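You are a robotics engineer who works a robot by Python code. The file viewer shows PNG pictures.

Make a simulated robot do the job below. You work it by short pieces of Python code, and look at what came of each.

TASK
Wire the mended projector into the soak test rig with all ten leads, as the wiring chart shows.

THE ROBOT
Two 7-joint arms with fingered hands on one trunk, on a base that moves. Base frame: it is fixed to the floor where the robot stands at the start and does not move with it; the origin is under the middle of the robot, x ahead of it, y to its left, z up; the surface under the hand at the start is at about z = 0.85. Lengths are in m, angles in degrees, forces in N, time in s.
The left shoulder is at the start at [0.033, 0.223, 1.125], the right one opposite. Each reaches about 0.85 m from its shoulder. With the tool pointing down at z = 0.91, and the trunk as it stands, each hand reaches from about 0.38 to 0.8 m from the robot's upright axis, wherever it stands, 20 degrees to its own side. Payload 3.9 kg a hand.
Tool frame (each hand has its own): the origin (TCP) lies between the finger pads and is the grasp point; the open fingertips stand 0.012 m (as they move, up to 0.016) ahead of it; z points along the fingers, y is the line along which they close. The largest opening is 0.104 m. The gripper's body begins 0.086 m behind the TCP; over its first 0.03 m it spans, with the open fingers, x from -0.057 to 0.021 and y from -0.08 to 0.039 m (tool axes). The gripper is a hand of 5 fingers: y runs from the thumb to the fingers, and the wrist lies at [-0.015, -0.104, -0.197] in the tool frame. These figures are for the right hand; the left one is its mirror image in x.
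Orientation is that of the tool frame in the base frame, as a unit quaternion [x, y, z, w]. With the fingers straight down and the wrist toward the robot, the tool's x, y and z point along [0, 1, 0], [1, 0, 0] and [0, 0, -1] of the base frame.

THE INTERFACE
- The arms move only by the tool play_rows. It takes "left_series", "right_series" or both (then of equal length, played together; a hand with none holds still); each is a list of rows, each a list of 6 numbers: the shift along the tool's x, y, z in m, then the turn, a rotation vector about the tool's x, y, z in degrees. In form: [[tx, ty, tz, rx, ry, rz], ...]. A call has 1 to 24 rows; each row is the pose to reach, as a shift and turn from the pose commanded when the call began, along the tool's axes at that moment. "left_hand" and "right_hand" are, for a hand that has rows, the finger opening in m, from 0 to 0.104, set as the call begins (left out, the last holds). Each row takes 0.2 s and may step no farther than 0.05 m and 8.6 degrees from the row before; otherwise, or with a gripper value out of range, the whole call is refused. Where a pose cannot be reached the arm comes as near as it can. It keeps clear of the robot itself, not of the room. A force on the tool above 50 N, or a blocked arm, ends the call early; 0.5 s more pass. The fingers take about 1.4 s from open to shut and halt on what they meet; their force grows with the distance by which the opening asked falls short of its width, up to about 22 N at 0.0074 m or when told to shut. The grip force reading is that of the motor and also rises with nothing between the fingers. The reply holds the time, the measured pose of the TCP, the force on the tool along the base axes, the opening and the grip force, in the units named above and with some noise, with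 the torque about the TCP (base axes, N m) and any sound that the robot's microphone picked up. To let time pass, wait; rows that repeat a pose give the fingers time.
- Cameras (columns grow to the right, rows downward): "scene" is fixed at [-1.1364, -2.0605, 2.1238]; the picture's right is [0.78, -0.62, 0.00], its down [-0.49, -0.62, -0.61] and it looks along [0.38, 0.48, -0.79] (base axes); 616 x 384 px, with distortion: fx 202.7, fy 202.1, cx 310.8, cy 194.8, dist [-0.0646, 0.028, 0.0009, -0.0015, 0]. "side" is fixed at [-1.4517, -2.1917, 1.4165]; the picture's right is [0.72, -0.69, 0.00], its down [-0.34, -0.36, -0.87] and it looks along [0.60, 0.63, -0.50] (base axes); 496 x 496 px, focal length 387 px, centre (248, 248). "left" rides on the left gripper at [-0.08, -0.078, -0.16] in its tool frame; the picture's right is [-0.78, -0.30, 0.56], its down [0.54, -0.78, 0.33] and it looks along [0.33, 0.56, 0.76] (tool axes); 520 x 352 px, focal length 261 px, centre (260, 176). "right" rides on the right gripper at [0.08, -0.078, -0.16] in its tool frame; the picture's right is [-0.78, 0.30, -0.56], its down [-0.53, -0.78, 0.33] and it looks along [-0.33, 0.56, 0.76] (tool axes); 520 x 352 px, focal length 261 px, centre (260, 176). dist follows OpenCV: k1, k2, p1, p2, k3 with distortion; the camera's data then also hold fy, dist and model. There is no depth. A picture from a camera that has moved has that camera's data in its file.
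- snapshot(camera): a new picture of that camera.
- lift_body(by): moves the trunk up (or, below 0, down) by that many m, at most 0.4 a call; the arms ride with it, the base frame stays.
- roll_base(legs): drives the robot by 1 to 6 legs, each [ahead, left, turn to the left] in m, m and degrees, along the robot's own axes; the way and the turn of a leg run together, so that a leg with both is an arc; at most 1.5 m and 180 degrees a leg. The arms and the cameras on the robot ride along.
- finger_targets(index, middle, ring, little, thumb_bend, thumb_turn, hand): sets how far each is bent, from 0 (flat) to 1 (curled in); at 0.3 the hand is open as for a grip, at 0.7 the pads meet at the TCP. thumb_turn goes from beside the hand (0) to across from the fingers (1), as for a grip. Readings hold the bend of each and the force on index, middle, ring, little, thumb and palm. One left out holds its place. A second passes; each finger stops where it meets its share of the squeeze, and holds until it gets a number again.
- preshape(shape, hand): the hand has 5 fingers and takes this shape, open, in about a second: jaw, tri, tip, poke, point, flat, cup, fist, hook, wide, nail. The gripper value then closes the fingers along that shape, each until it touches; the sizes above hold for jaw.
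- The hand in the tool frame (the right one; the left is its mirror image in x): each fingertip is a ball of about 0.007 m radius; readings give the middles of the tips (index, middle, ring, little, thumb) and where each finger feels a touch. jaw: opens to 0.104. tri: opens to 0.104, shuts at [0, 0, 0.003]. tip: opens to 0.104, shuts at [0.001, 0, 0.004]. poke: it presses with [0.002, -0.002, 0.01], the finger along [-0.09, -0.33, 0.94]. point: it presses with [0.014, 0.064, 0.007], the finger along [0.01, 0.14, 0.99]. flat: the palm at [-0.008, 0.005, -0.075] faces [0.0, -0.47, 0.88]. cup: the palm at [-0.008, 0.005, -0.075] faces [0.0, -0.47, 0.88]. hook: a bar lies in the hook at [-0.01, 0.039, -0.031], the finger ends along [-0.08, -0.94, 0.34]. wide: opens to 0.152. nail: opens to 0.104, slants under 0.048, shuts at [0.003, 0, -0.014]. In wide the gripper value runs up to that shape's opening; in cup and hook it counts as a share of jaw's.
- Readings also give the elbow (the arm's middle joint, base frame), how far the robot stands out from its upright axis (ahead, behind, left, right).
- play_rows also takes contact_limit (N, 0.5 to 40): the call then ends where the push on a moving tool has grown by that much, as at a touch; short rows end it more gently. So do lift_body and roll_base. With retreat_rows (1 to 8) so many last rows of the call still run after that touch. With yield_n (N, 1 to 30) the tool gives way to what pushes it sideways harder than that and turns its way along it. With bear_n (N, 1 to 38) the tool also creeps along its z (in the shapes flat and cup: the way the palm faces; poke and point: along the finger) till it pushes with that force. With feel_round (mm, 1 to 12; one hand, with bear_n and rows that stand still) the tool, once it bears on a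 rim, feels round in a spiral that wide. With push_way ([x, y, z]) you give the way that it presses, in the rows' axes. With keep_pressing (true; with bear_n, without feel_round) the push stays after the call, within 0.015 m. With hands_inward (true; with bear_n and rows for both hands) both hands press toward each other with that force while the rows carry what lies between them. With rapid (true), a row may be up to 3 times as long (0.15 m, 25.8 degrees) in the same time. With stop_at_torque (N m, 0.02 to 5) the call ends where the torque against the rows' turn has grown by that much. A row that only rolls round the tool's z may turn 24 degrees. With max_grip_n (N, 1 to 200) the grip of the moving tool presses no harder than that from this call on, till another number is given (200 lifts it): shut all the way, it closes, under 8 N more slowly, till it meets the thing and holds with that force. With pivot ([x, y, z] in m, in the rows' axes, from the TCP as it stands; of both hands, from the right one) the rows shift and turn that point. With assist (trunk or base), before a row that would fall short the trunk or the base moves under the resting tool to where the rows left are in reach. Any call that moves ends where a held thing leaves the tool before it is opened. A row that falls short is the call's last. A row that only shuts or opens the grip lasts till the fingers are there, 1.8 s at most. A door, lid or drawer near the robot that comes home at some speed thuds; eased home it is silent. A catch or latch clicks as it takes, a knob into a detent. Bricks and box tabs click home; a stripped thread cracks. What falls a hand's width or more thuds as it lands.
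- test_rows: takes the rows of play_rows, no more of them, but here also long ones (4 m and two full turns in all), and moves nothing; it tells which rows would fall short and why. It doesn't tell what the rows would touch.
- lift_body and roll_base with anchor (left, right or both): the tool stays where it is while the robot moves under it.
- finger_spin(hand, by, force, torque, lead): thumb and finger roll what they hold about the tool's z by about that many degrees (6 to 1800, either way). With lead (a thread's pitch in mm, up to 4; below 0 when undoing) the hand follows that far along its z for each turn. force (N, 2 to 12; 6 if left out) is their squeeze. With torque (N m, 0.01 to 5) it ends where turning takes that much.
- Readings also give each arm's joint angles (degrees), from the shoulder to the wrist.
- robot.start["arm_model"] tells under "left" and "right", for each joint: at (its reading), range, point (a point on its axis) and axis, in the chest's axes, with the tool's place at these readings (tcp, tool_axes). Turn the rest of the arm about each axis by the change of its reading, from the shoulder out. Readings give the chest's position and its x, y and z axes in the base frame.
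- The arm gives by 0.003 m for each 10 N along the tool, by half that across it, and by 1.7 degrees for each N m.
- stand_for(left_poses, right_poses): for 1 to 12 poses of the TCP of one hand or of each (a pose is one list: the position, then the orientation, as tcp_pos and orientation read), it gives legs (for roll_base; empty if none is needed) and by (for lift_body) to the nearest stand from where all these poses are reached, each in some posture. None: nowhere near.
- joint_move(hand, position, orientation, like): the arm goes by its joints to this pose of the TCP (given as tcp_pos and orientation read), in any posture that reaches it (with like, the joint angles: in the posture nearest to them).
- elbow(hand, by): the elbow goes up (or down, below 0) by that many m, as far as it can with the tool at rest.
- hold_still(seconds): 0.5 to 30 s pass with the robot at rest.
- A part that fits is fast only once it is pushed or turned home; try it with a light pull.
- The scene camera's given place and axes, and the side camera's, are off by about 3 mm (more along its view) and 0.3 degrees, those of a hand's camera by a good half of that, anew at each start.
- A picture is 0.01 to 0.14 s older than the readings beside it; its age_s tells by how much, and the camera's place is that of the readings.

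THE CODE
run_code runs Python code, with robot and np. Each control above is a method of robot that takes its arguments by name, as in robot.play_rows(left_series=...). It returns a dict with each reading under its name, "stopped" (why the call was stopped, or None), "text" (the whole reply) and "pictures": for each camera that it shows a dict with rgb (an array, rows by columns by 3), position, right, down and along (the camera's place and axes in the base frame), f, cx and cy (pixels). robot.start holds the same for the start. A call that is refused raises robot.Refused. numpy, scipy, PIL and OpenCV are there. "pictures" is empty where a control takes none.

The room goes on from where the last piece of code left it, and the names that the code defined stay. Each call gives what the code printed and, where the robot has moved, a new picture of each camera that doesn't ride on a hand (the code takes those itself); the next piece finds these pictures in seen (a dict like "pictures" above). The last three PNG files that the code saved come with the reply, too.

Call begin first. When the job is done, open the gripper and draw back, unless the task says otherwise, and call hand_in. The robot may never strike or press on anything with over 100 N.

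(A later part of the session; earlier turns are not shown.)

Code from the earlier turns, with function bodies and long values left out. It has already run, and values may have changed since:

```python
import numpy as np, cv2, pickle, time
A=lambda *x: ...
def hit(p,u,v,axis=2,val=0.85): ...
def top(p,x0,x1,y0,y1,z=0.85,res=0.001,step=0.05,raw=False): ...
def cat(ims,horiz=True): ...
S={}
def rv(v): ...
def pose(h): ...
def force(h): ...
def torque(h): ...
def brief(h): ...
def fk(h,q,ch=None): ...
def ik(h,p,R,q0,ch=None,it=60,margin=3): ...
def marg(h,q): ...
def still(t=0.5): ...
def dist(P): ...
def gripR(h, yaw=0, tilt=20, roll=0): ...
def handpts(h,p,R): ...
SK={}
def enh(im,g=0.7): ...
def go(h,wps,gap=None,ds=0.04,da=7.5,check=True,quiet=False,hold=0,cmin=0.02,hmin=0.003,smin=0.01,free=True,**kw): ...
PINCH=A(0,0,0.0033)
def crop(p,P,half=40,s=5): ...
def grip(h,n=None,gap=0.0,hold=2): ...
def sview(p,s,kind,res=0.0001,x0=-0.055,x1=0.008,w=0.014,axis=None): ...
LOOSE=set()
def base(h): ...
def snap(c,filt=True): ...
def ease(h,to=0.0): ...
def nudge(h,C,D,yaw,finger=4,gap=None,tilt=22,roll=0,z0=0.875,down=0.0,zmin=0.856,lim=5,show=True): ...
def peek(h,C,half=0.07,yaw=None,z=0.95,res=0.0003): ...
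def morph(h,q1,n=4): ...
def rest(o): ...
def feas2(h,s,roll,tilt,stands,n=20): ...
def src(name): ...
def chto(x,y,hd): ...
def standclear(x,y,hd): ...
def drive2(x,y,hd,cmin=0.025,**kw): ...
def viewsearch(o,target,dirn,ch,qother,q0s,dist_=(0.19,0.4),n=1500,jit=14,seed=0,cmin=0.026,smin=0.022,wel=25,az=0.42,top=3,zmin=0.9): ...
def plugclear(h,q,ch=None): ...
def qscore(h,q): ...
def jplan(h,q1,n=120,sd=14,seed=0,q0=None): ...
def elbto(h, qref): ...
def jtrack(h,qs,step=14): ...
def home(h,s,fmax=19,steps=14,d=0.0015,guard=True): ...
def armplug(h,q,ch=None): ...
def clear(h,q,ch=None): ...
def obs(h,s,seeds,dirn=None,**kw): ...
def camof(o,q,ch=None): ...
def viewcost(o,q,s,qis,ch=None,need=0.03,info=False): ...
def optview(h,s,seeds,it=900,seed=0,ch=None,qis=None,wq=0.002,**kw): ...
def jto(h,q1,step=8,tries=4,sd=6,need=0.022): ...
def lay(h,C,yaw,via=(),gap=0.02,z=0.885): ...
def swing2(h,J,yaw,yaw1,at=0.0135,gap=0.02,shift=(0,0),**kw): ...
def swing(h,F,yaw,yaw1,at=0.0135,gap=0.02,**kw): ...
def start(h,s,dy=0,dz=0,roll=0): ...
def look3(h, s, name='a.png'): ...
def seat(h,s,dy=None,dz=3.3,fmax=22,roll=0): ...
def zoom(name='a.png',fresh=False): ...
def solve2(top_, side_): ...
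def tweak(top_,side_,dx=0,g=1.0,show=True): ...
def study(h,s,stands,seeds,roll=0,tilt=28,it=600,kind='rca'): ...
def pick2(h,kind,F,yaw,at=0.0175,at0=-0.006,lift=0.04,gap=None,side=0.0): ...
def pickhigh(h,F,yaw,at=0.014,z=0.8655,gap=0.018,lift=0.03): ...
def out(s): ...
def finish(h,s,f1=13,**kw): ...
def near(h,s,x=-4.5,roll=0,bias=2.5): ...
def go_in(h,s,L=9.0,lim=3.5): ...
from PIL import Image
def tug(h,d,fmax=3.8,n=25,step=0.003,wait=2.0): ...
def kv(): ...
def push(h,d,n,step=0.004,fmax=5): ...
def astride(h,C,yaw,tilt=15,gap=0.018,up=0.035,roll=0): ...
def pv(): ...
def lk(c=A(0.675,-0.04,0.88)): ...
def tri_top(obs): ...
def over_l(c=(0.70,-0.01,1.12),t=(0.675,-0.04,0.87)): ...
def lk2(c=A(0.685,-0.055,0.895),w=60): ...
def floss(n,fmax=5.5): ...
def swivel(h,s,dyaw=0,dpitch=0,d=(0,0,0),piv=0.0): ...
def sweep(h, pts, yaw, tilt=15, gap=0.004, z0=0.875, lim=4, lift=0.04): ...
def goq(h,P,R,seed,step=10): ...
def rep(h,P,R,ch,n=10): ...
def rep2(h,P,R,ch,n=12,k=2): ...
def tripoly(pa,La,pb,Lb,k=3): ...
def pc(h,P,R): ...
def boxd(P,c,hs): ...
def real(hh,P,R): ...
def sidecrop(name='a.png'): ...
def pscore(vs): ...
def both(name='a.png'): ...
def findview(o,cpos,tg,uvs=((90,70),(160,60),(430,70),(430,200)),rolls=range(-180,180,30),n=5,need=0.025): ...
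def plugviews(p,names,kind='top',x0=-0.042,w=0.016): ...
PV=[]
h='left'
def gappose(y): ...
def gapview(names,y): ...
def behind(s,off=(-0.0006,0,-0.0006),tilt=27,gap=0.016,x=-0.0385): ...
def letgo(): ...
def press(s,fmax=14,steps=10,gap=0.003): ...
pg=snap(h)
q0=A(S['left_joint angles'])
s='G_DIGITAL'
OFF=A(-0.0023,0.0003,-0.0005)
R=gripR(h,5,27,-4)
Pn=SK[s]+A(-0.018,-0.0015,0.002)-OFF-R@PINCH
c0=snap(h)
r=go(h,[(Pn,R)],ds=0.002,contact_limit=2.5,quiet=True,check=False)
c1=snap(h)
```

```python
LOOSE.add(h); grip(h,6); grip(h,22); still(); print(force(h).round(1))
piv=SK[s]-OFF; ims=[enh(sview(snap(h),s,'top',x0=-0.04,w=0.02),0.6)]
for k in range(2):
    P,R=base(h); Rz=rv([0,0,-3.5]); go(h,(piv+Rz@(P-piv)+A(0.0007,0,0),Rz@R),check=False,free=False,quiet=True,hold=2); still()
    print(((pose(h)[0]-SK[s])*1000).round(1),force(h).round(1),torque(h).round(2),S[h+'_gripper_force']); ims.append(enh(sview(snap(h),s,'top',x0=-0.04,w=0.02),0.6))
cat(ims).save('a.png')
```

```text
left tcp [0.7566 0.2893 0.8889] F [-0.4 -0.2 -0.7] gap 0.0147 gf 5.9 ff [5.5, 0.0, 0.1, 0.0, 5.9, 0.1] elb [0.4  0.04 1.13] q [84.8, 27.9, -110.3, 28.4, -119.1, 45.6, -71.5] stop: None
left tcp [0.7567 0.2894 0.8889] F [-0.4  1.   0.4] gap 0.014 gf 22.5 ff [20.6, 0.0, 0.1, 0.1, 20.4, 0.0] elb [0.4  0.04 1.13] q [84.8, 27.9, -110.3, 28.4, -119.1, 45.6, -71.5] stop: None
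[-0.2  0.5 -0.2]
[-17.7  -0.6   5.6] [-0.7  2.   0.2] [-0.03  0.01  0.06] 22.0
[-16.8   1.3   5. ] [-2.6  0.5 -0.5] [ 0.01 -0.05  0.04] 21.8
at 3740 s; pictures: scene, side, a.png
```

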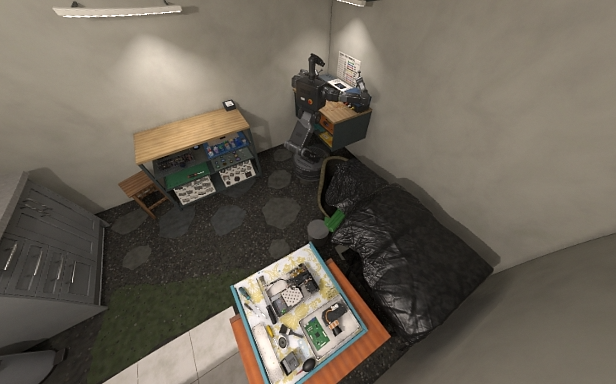

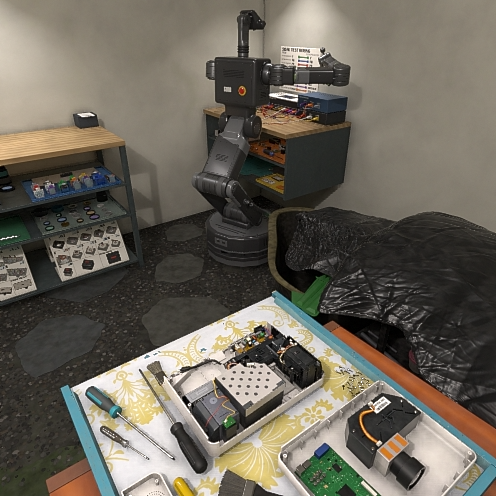

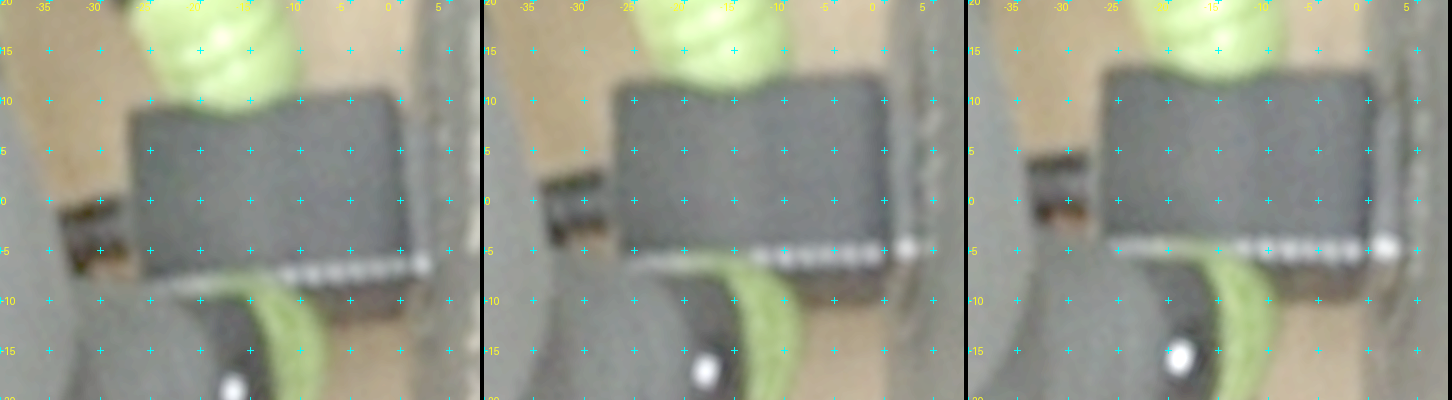

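```python
def pushon(s,fmax=16,steps=10):
    got=False
    for i in range(steps):
        P,R=base(h); r=go(h,(P+A(0.0014,0,0),R),check=False,free=False,quiet=True,hold=2); F=force(h); got|='heard' in r['text']
        print(i,((pose(h)[0]-SK[s])*1000).round(1),F.round(1),S[h+'_gripper_force'])
        if -F[0]>fmax or abs(F[1])>6 or abs(F[2])>6 or r['stopped']: break
    return got
print(pushon(s,fmax=15)); still(); cat([ims[-1],enh(sview(snap(h),s,'top',x0=-0.04,w=0.02),0.6)]).save('a.png')
```

```text
0 [-16.4   1.4   5.4] [-4.5  0.8  0.9] 21.9
1 [-16.1   1.4   4.3] [-6.5  0.2  0.7] 22.1
2 [-15.7   1.6   4.8] [-7.9 -0.5  0.4] 22.0
3 [-15.4   1.4   5. ] [-8.6 -0.5  0. ] 21.9
4 [-15.    0.7   5.6] [-11.1  -0.4   0.6] 21.9
5 [-14.6   0.9   5.4] [-14.9  -2.1   0.3] 21.9
6 [-13.8   1.6   5.4] [-14.   -3.4   0.4] 22.4
7 [-12.    1.7   5. ] [-15.4  -2.6  -0.3] 21.8
False
at 3746 s; pictures: scene, side, a.png
```

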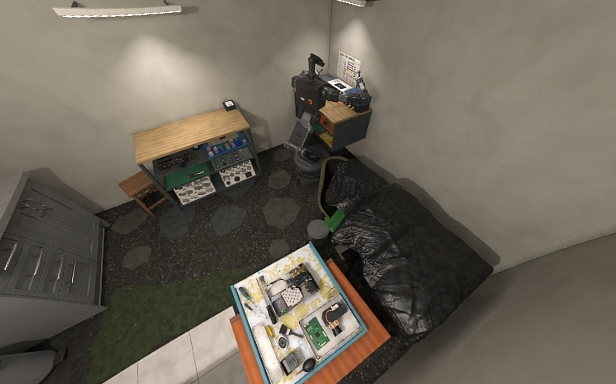

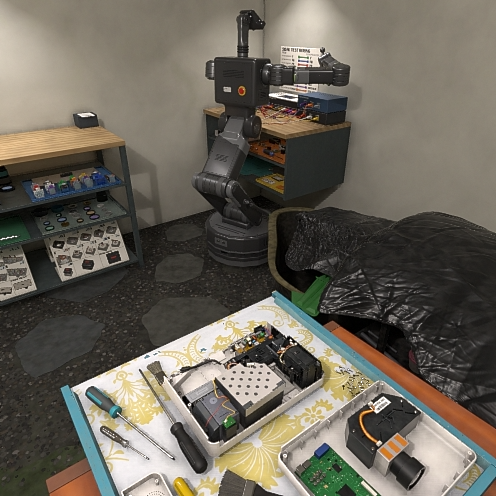

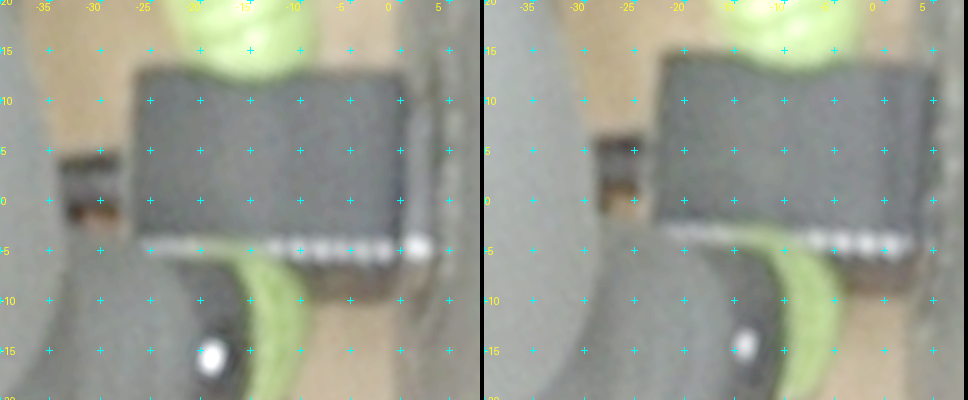

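```python
ims=[]
for k in range(2):
    P,R=base(h); pv_=A(P[0]+0.012,P[1],P[2]); Rz=rv([0,0,1.6]); r=go(h,(pv_+Rz@(P-pv_)+A(0,-0.0006,0),Rz@R),check=False,free=False,quiet=True,hold=2); still()
    print(((pose(h)[0]-SK[s])*1000).round(1),force(h).round(1),torque(h).round(2),S[h+'_gripper_force']); ims.append(enh(sview(snap(h),s,'top',x0=-0.04,x1=0.012,w=0.02),0.6))
cat(ims).save('a.png')
```

```text
[-11.8   1.3   4.9] [-14.4  -2.3  -0.1] [-0.04  0.01  0.01] 22.3
[-12.3   1.    3.9] [-14.8  -0.1  -0.4] [-0.04  0.05 -0.02] 22.1
at 3748 s; pictures: scene, side, a.png
```

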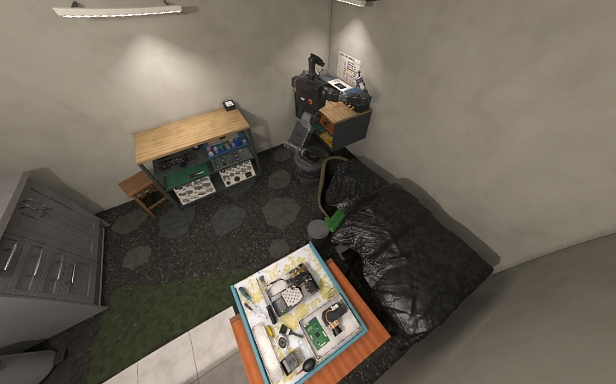

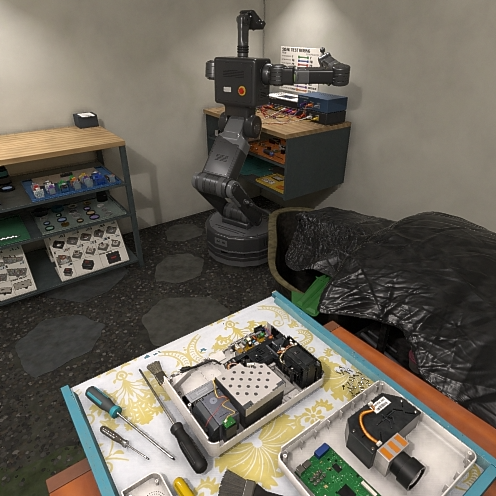

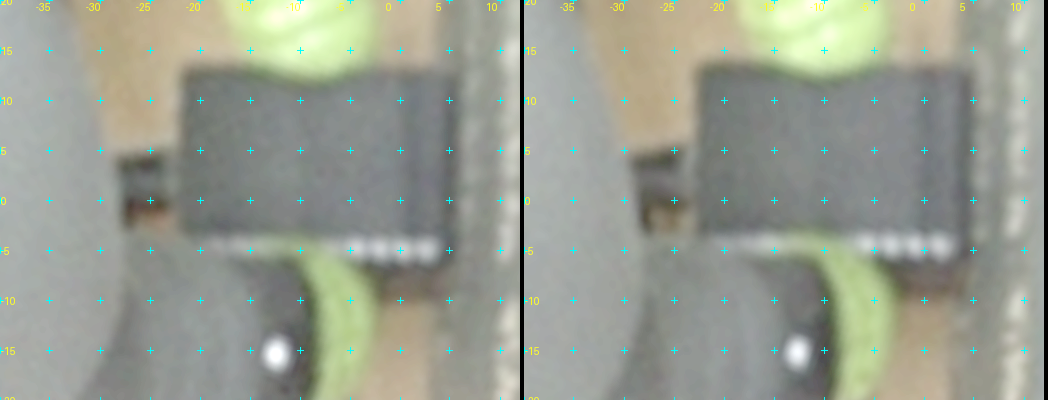

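```python
for i in range(9):
    P,R=base(h); F=force(h); d=0.003 if F[0]<-5 else 0.0012
    go(h,(P-A(d,0,0),R),check=False,free=False,quiet=True,hold=2); still(); F=force(h); print(((pose(h)[0]-SK[s])*1000).round(1),F.round(1))
    if F[0]>3.0: break
im1=enh(sview(snap(h),s,'top',x0=-0.04,x1=0.012,w=0.02),0.6)
pushon(s,fmax=10,steps=9); still(); im2=enh(sview(snap(h),s,'top',x0=-0.04,x1=0.012,w=0.02),0.6); cat([im1,im2]).save('a.png')
```

```text
[-12.4   0.6   4. ] [-8.4  0.3 -0.5]
[-14.1  -0.1   5.7] [-3.6  1.2  0.5]
[-13.9  -0.8   3.1] [-3.3  3.   0.1]
[-13.9  -1.    3.3] [-1.2  3.2 -0.2]
[-14.2  -1.1   3.4] [ 1.4  2.9 -0.2]
[-14.8  -2.5   4.4] [3.7 4.7 0.4]
0 [-14.4  -2.3   4.7] [ 3.6  3.3 -0.6] 22.1
1 [-13.8  -1.    5.2] [0.2 2.9 1.3] 21.8
2 [-13.5  -0.7   4.8] [-2.   2.8  0.9] 22.0
3 [-12.9   0.2   4.1] [-1.9  3.   0.7] 22.4
4 [-12.1   0.8   4.4] [-3.7  2.2  0.7] 22.3
5 [-11.8   1.2   4.5] [-6.   2.9  1.3] 22.0
6 [-12.7   1.9   4.6] [-7.2  1.6  0.9] 22.7
7 [-10.    1.6   5.6] [-9.9  1.4  1.5] 21.7
8 [-9.6  1.5  5.5] [-11.3   1.6   1.5] 21.8
at 3763 s; pictures: scene, side, a.png
```

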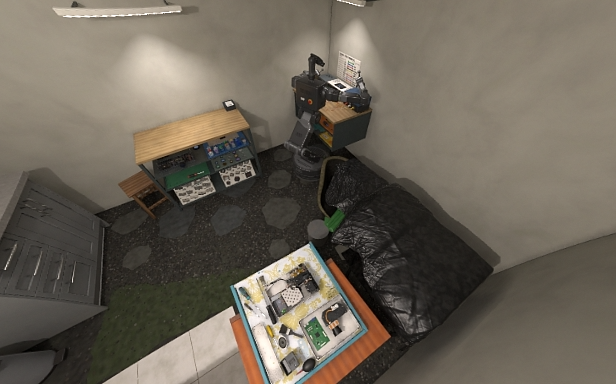

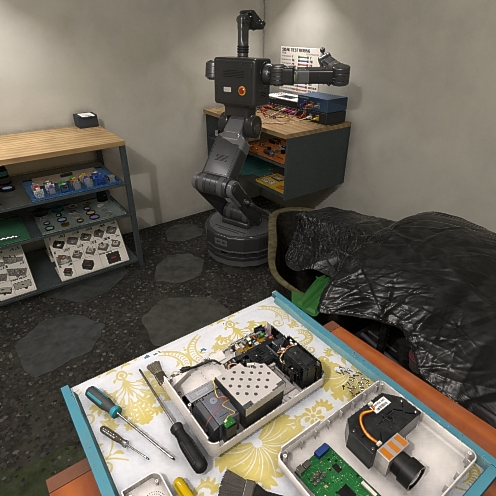

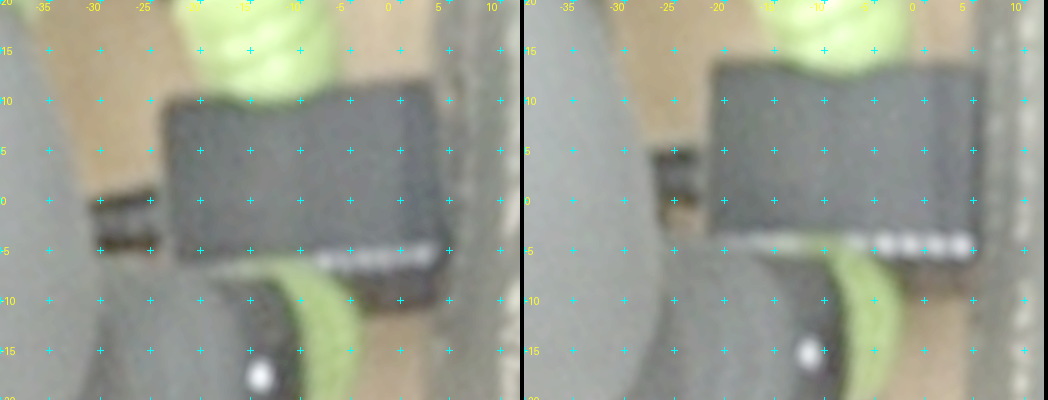

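```python
P,R=base(h); go(h,(P+A(-0.004,0.0012,0),R),check=False,free=False,quiet=True,hold=2); still(); print(force(h).round(1))
grip(h,7); grip(h,None,gap=0.027,hold=4); still(1.0); brief(h); LOOSE.discard(h); P,R=base(h); c0=snap(h)
for k in range(2):
    r=go(h,[(P+A(-0.003,0,0.016),R),(P+A(-0.012,-0.008,0.048),R)][k:],ds=0.005,check=False,contact_limit=4,quiet=True)
    if not r['stopped']: break
R=gripR(h,0,2); go(h,[(A(0.72,0.25,0.945),gripR(h,2,15)),(A(0.697,0.225,0.935),R)],quiet=True,contact_limit=5); still(); brief(h); pg2=snap(h); print(pg2['position'])
cat([plugviews(pg,['G_PB','G_PR','G_DIGITAL'],w=0.02),plugviews(pg2,['G_PB','G_PR','G_DIGITAL'],w=0.02)],horiz=False).save('a.png')
cat([enh(top(p_,0.73,0.80,0.08,0.35,z=0.8836,res=0.0002,step=0.01),0.7) for p_ in (pg,pg2)],horiz=False).save('b.png')
```

```text
[-7.6  1.5  0.4]
left tcp [0.7626 0.2926 0.8884] F [-6.7  1.3  0.5] gap 0.0149 gf 7.6 ff [8.5, 0.0, 0.1, 0.0, 7.8, 0.0] elb [0.41 0.03 1.12] q [83.4, 25.6, -108.1, 21.7, -114.9, 41.7, -81.3] stop: None
left tcp [0.7618 0.293  0.8878] F [-0.3  0.9  0.2] gap 0.0261 gf 0.0 ff [0.0, 0.0, 0.0, 0.0, 0.1, 0.1] elb [0.41 0.03 1.13] q [83.6, 26.2, -108.3, 22.7, -115.3, 41.8, -80.6] stop: None
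left tcp [0.7618 0.2929 0.8878] F [-0.1  0.2 -0.4] gap 0.0261 gf 0.0 ff [0.1, 0.0, 0.1, 0.1, 0.0, 0.0] elb [0.41 0.03 1.13] q [83.6, 26.2, -108.3, 22.7, -115.3, 41.8, -80.6] stop: None
left tcp [0.6992 0.2234 0.934 ] F [ 0.2 -0.2 -0.3] gap 0.0261 gf 0.1 ff [0.1, 0.0, 0.0, 0.0, 0.1, 0.0] elb [0.38 0.06 1.19] q [96.2, 32.2, -112.3, 47.0, -111.5, 73.7, -87.3] stop: None
[0.771  0.1456 1.0963]
at 3777 s; pictures: scene, side, a.png, b.png
```

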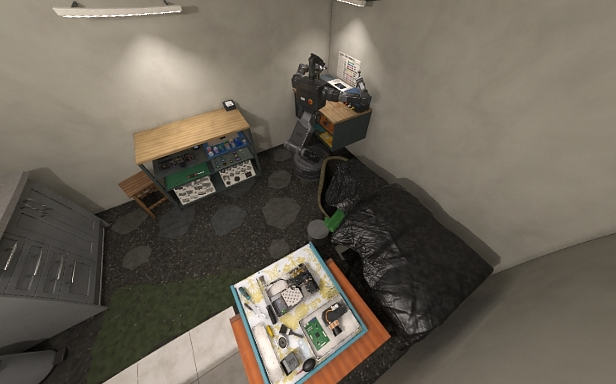

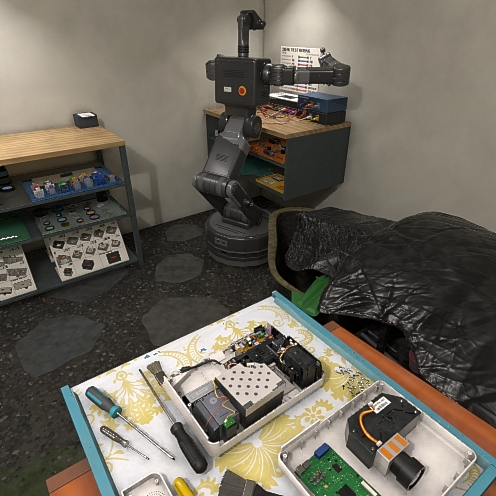

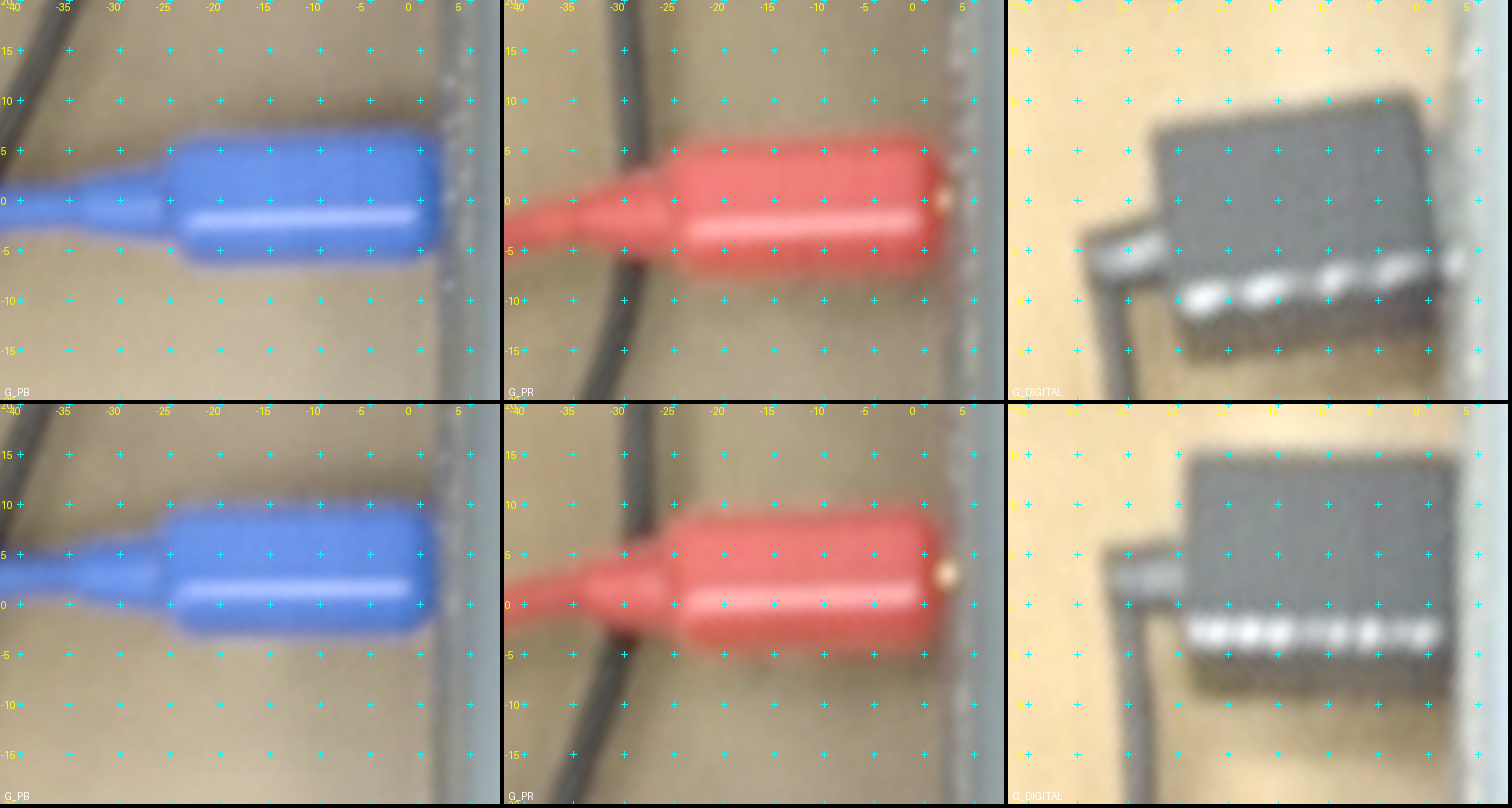

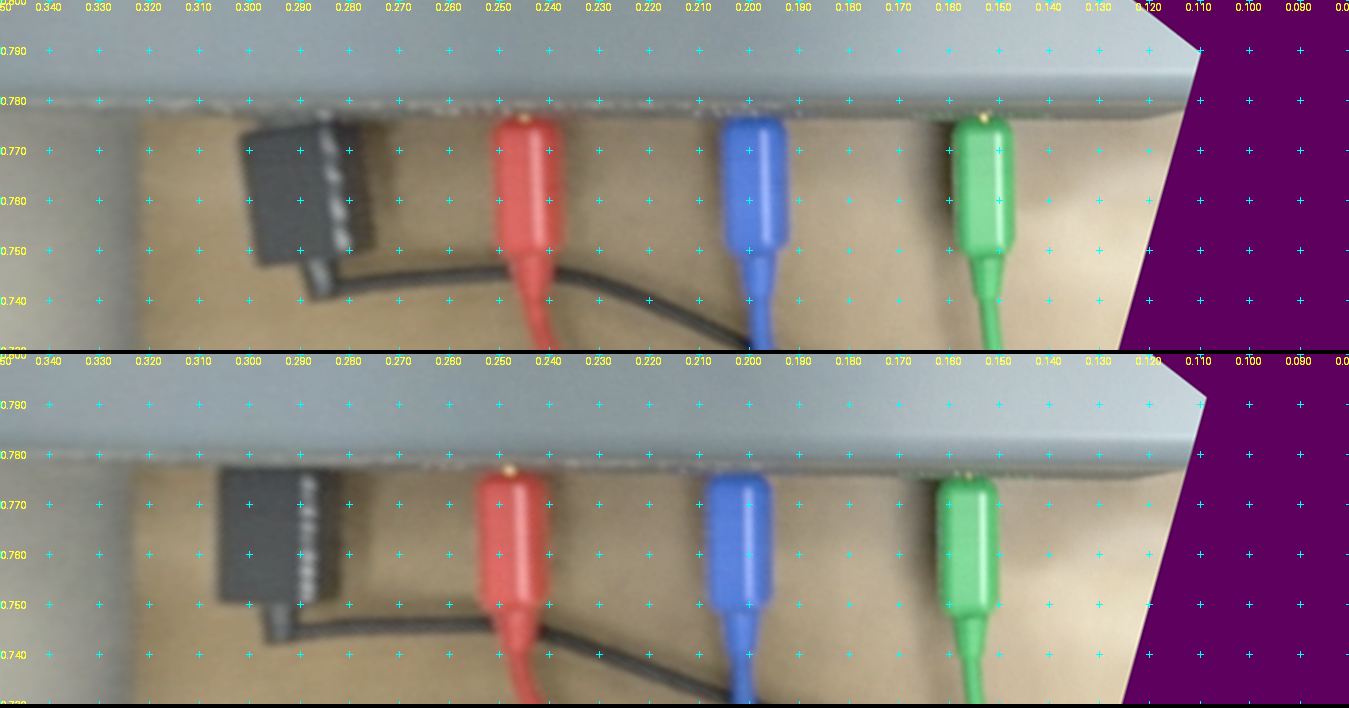

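```python
ims=[]
for s,off in (('G_PR',(-0.0022,-0.0012,-0.0005)),('G_Y',(-0.0015,-0.0015,-0.0005))):
    st,im=behind(s,off=off,x=-0.037); print(s,st)
    if st: im.save('b.png'); break
    ims.append(press(s,fmax=10.3)); letgo()
else:
    R=gripR(h,0,2); go(h,[(A(0.715,0.19,0.945),gripR(h,0,15)),(A(0.697,0.225,0.935),R)],quiet=True,contact_limit=5); still(); pg3=snap(h)
    cat([enh(top(p_,0.73,0.80,0.08,0.35,z=0.8836,res=0.0002,step=0.01),0.7) for p_ in (pg2,pg3)],horiz=False).save('a.png'); cat(ims).save('b.png')
```

```text
left tcp [0.7391 0.2447 0.8906] F [ 0.5 -0.   0.2] gap 0.0159 gf 0.0 ff [0.1, 0.0, 0.1, 0.0, 0.1, 0.0] elb [0.35 0.08 1.15] q [88.9, 38.6, -110.3, 52.1, -123.9, 49.1, -64.5] stop: None
G_PR None
left tcp [0.7391 0.2448 0.8906] F [0.8 0.1 0.2] gap 0.0003 gf 0.2 ff [0.1, 0.0, 0.0, 0.0, 0.0, 0.0] elb [0.35 0.08 1.15] q [88.9, 38.6, -110.3, 52.1, -123.9, 49.1, -64.5] stop: None
0 [-33.3   1.3   5.8] [-0.1 -0.   0.6] 0.0 
1 [-32.4   0.6   6.4] [-0.4  0.3 -0.1] 0.1 
2 [-31.1   0.8   6.5] [-1.8  0.1 -0.6] 0.0 
3 [-30.9   2.    5.9] [-3.5 -0.2  0.5] 0.0 
4 [-30.8   2.4   5.6] [-4.8  1.1  0.3] 2.8 
5 [-29.1   2.2   6. ] [-6.2  0.8  1.6] 0.2 
6 [-28.9   0.9   7.4] [-5.3 -0.1  0.6] 0.9 
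7 [-27.1   1.3   8. ] [-6.6  0.3  0.7] 0.3 
8 [-26.8   2.5   7.8] [-7.8  0.3  2.3] 0.3 
9 [-26.4   2.3   8. ] [-8.5  0.5  1.9] 0.7 
left tcp [0.7475 0.2465 0.8916] F [ 0.1 -0.9  0.3] gap 0.0173 gf 0.1 ff [0.0, 0.0, 0.0, 0.0, 0.1, 0.0] elb [0.36 0.08 1.15] q [88.4, 37.0, -109.8, 49.5, -123.0, 48.8, -65.8] stop: None
left tcp [0.7474 0.2465 0.8916] F [-0.5  0.8  0.5] gap 0.0173 gf 0.1 ff [0.0, 0.0, 0.1, 0.1, 0.0, 0.0] elb [0.36 0.08 1.15] q [88.4, 37.0, -109.8, 49.5, -123.0, 48.8, -65.8] stop: None
left tcp [0.7382 0.1549 0.8895] F [ 0.5 -0.  -0.2] gap 0.0173 gf 0.0 ff [0.0, 0.0, 0.0, 0.0, 0.0, 0.0] elb [0.35 0.08 1.17] q [91.9, 38.9, -112.5, 71.1, -131.6, 60.7, -47.8] stop: None
G_Y None
  >> stopped in row 3 (left hand): the held thing left the tool; the commanded pose is now the measured one
left tcp [0.7386 0.155  0.8907] F [-0.7  0.1  0.3] gap 0.0026 gf 12.9 ff [0.1, 0.1, 0.0, 0.1, 0.0, 0.0] elb [0.35 0.08 1.17] q [92.0, 38.9, -112.5, 71.0, -131.5, 60.7, -48.0] stop: stopped in row 3 (left hand): the held thing left the tool; the commanded pose is now the measured one
0 [-34.8   2.9   7.8] [-1.3 -0.3 -0.2] 0.2 
  >> stopped in row 1 (left hand): the held thing left the tool; the commanded pose is now the measured one
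left tcp [0.7394 0.1535 0.8904] F [-0.   0.1  0.3] gap 0.0035 gf 0.1 ff [0.0, 0.0, 0.0, 0.1, 0.0, 0.1] elb [0.36 0.08 1.17] q [91.9, 38.7, -112.4, 70.9, -131.5, 60.7, -47.9] stop: stopped in row 1 (left hand): the held thing left the tool; the commanded pose is now the measured one
1 [-35.1   1.    6.8] [-0.   0.1  0.3] 0.1 
left tcp [0.7403 0.155  0.8915] F [-0.2 -0.4  0.1] gap 0.0162 gf 0.0 ff [0.0, 0.1, 0.1, 0.1, 0.0, 0.0] elb [0.36 0.08 1.17] q [91.9, 38.7, -112.4, 70.7, -131.5, 60.6, -48.0] stop: None
left tcp [0.7402 0.1551 0.8916] F [ 0.3 -0.6 -0.5] gap 0.0162 gf 0.1 ff [0.1, 0.1, 0.0, 0.0, 0.1, 0.0] elb [0.36 0.08 1.17] q [91.9, 38.7, -112.4, 70.7, -131.5, 60.6, -48.0] stop: None
at 3824 s; pictures: scene, side, a.png, b.png
```

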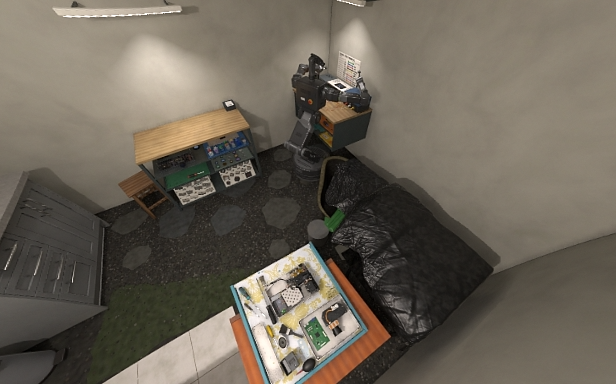

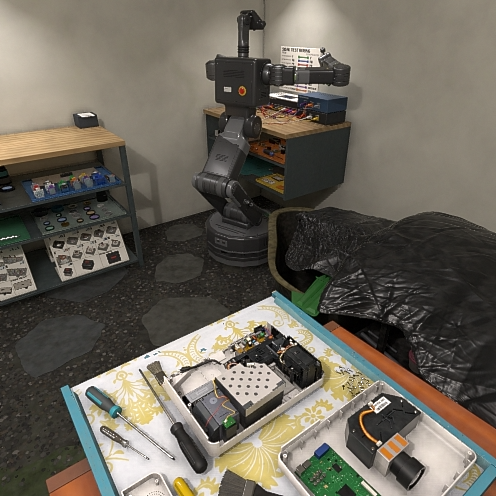

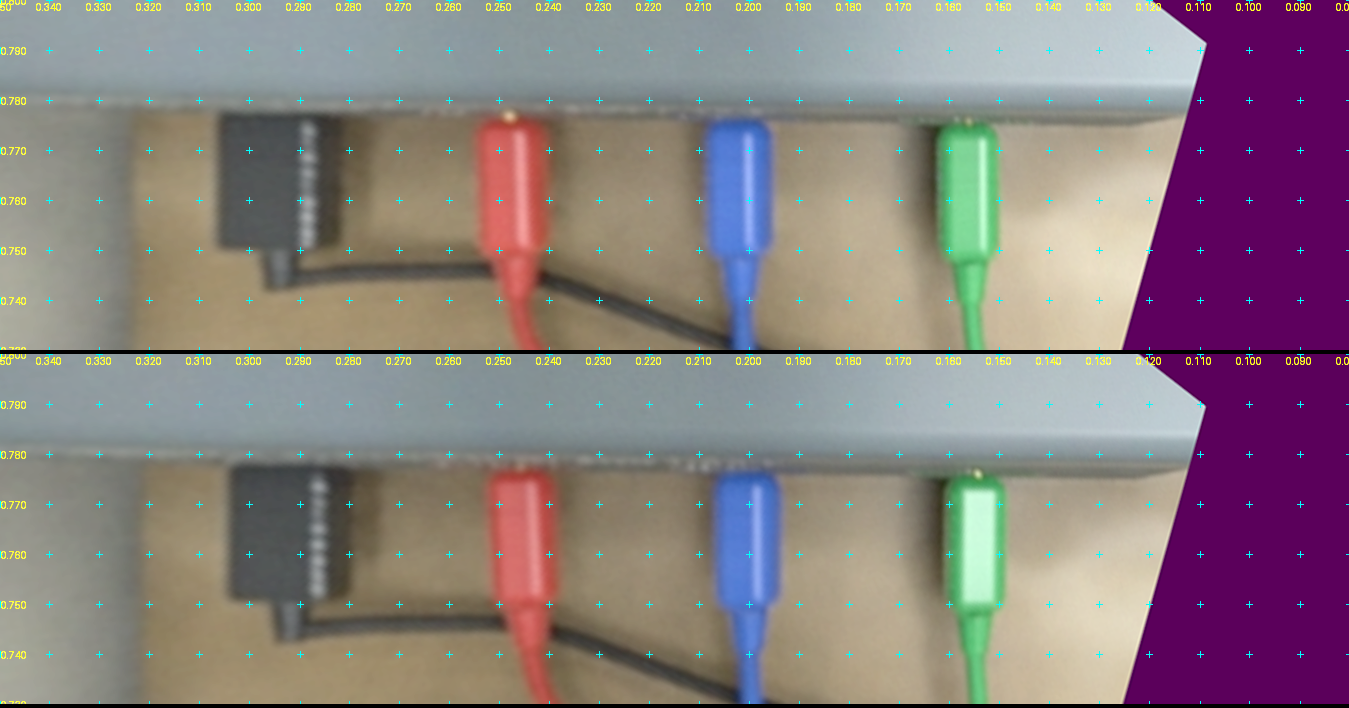

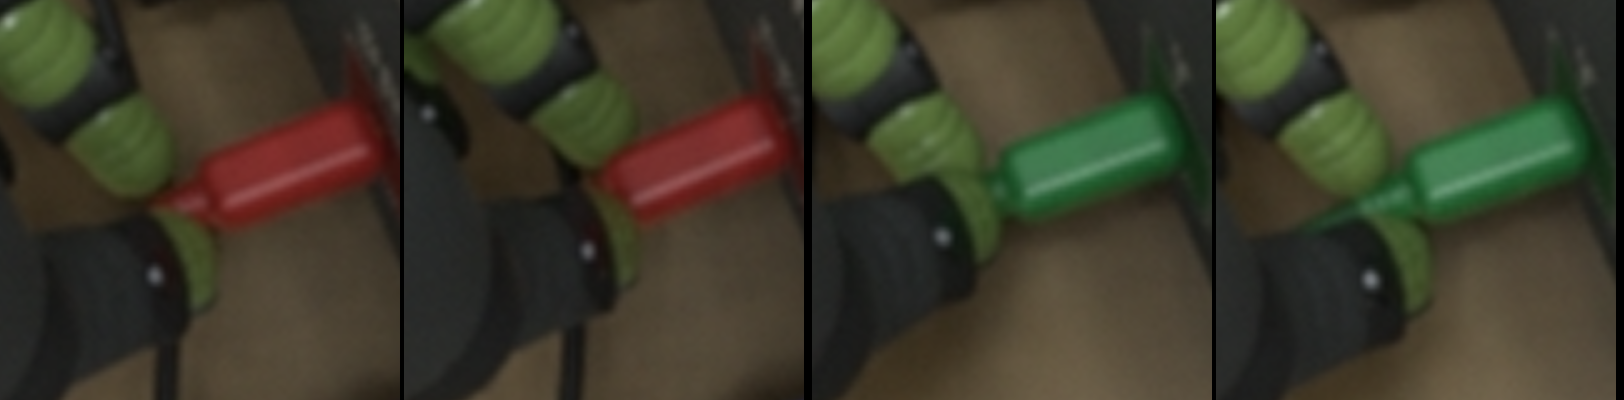

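```python
KP=[]
for P,R in [(A(0.60,0.02,0.945),gripR(h,0,5)),(A(0.585,-0.03,0.945),gripR(h,-35,22))]:
    go(h,[(A(0.64,base(h)[0][1],0.96),base(h)[1]),(P,R)] if not KP else [(P,R)],quiet=True,contact_limit=5); still(); p=snap(h); KP.append(p); print(p['position'])
enh(crop(KP[0],A(0.67,-0.065,0.87),90,7),0.8).save('a.png'); enh(crop(KP[1],A(0.67,-0.065,0.87),90,7),0.8).save('b.png')
enh(crop(PV[1],A(0.67,-0.06,0.87),90,7),0.7).save('c.png')
```

```text
[ 0.667  -0.0589  1.11  ]
[ 0.5508 -0.1019  1.1215]
at 3839 s; pictures: scene, side, a.png, b.png, c.png
```

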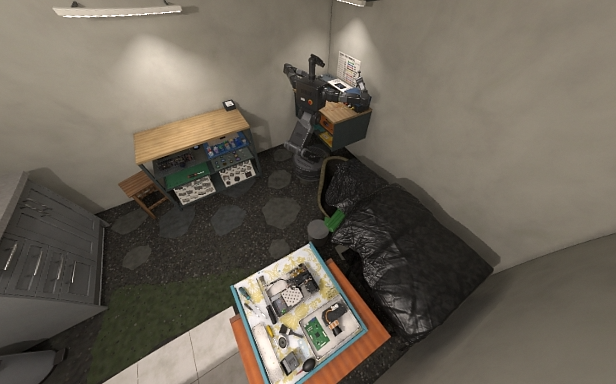

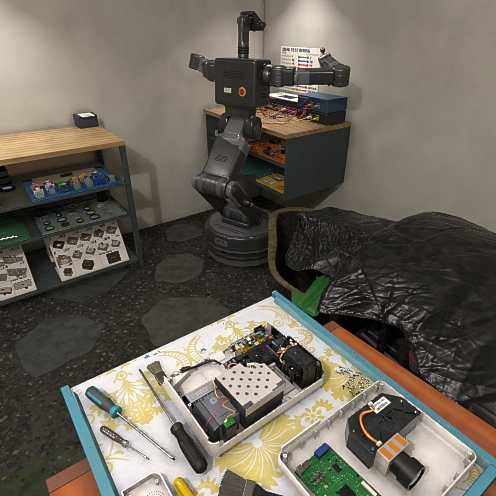

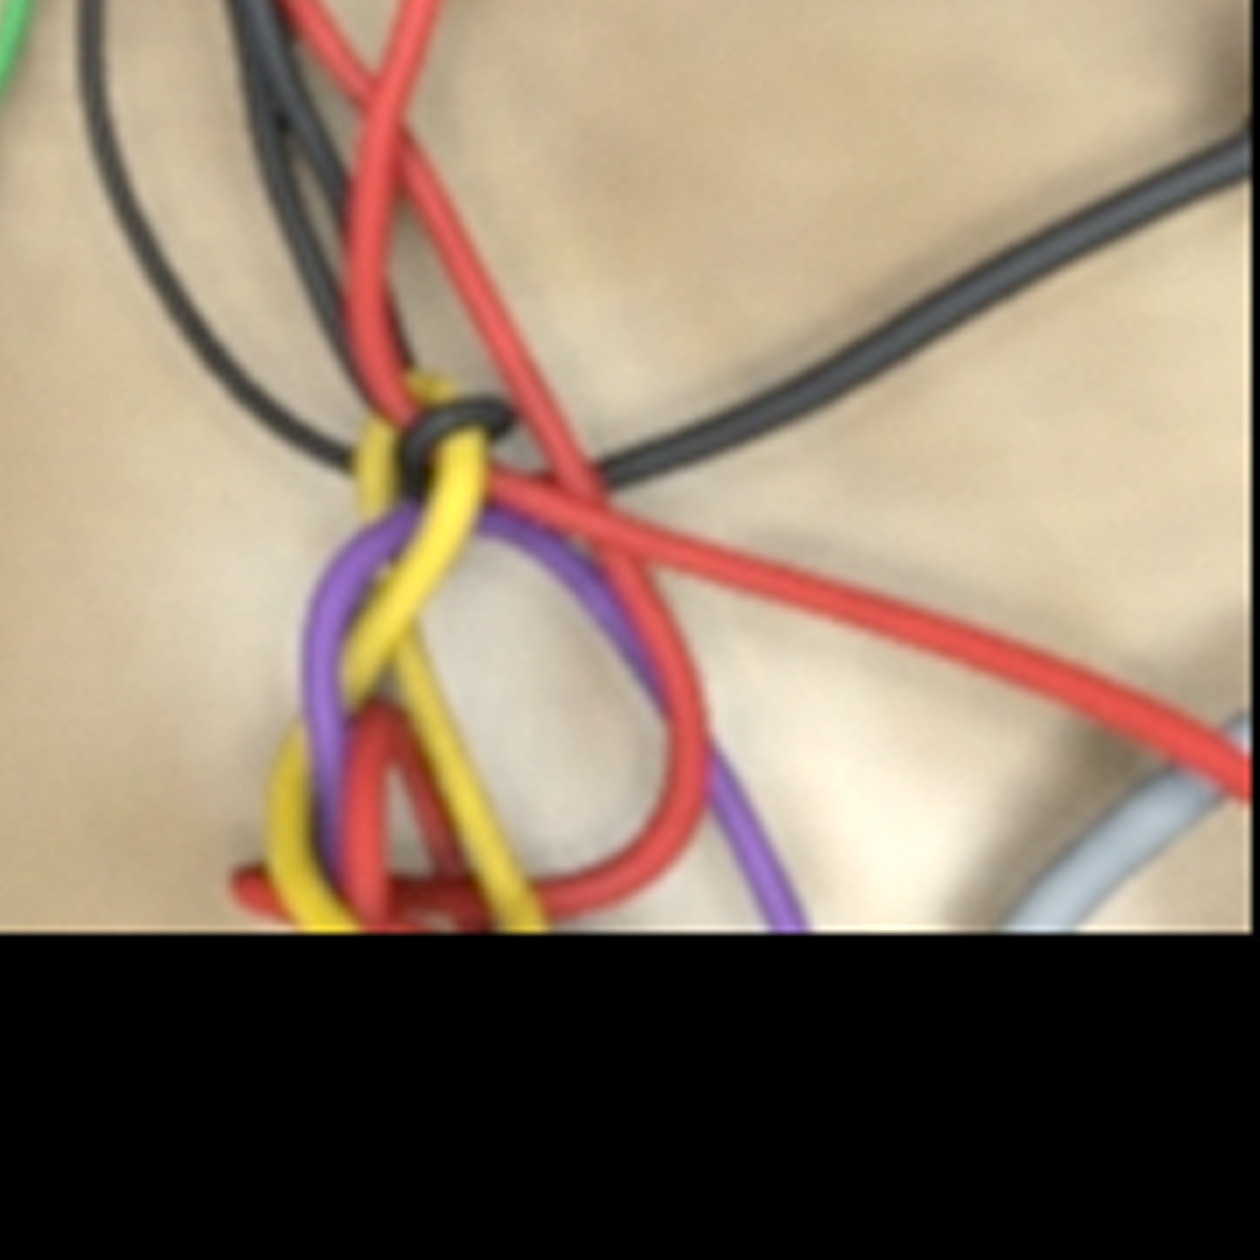

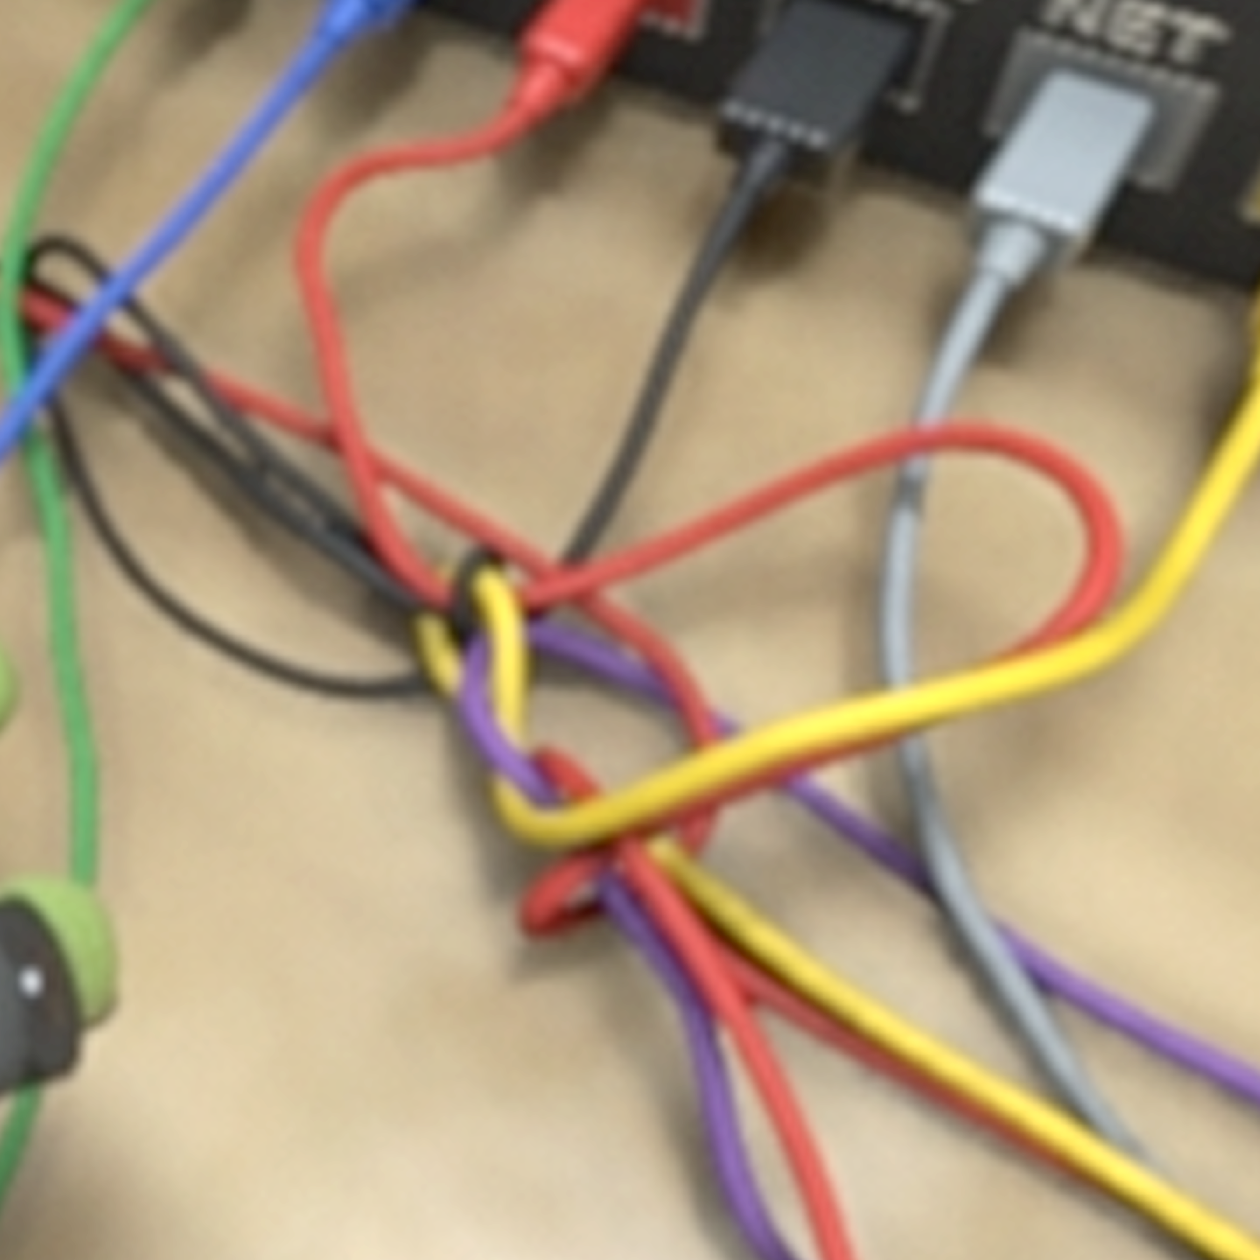

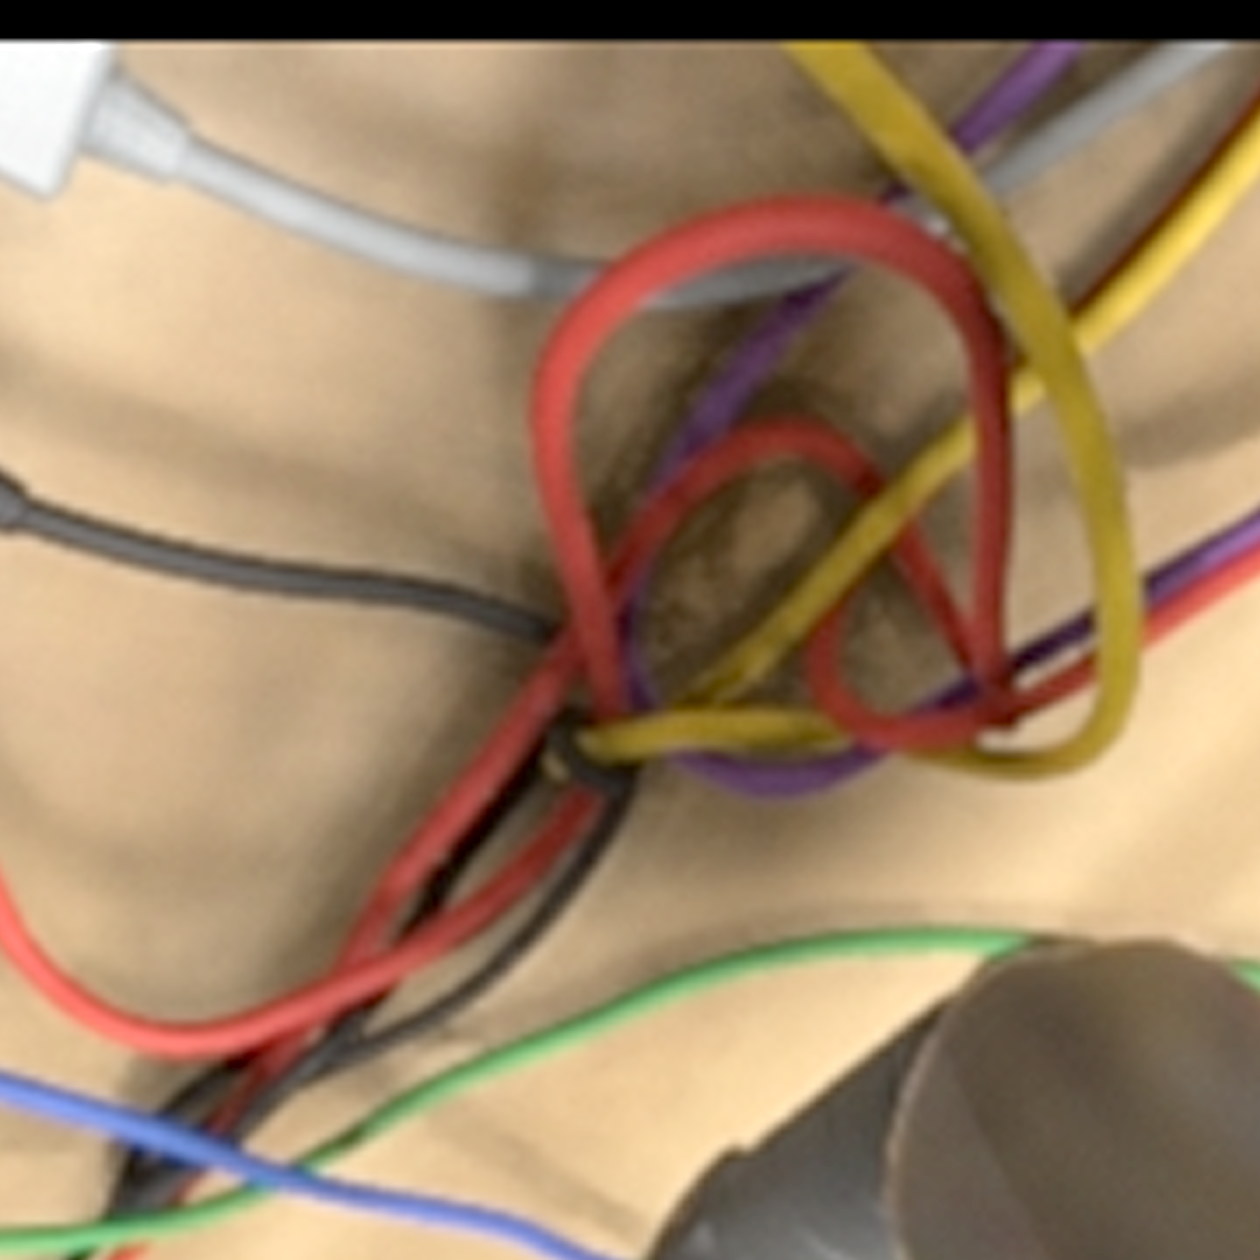

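```python
go(h,(A(0.60,-0.03,1.03),gripR(h,-40,35)),quiet=True)
drive2(0.0,-0.38,15)
for k in ('left','right'):
    P,R=base(k); go(k,(P+A(0,0,0.01),R),gap=0.10,hold=6,quiet=True,contact_limit=5)
still(3.0); brief('left'); brief('right')
for k in ('left','right'):
    q=A(S[k+'_joint angles']); p_,R_=fk(k,q)[:2]; P_,r_=handpts(k,p_,R_); print(k,'hand clear %.3f arm %.3f'%((dist(P_)-r_).min(),clear(k,q)))
Image.fromarray(snap('left')['rgb']).resize((1560,1056),Image.BICUBIC).save('a.png'); Image.fromarray(snap('right')['rgb']).resize((1560,1056),Image.BICUBIC).save('b.png')
```

```text
left clear 0.120 tcp [ 0.402 -0.039  1.032] elb [0.   0.17 1.21]
   right clear 0.068 tcp [ 0.568 -0.493  1.091] elb [ 0.27 -0.85  1.18]
base [ 0.0012 -0.3815 15.05  ] None [0.555, 0.374, 0.594, 0.598]
left tcp [ 0.4048 -0.0406  1.0405] F [-0.1 -0.1  0.2] gap 0.0964 gf 0.2 ff [0.0, 0.0, 0.0, 0.0, 0.1, 0.1] elb [0.   0.17 1.21] q [110.8, 70.0, -106.8, 128.5, -127.8, 58.3, -66.6] stop: None
right tcp [ 0.572  -0.4936  1.0999] F [ 0.7 -1.2  0.8] gap 0.0979 gf 0.1 ff [0.0, 0.0, 0.0, 0.1, 0.1, 0.1] elb [ 0.27 -0.85  1.18] q [95.5, 71.7, -80.8, 115.0, -110.1, 58.0, -76.1] stop: None
left hand clear 0.182 arm 0.120
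right hand clear 0.166 arm 0.216
at 3851 s; pictures: scene, side, a.png, b.png
```

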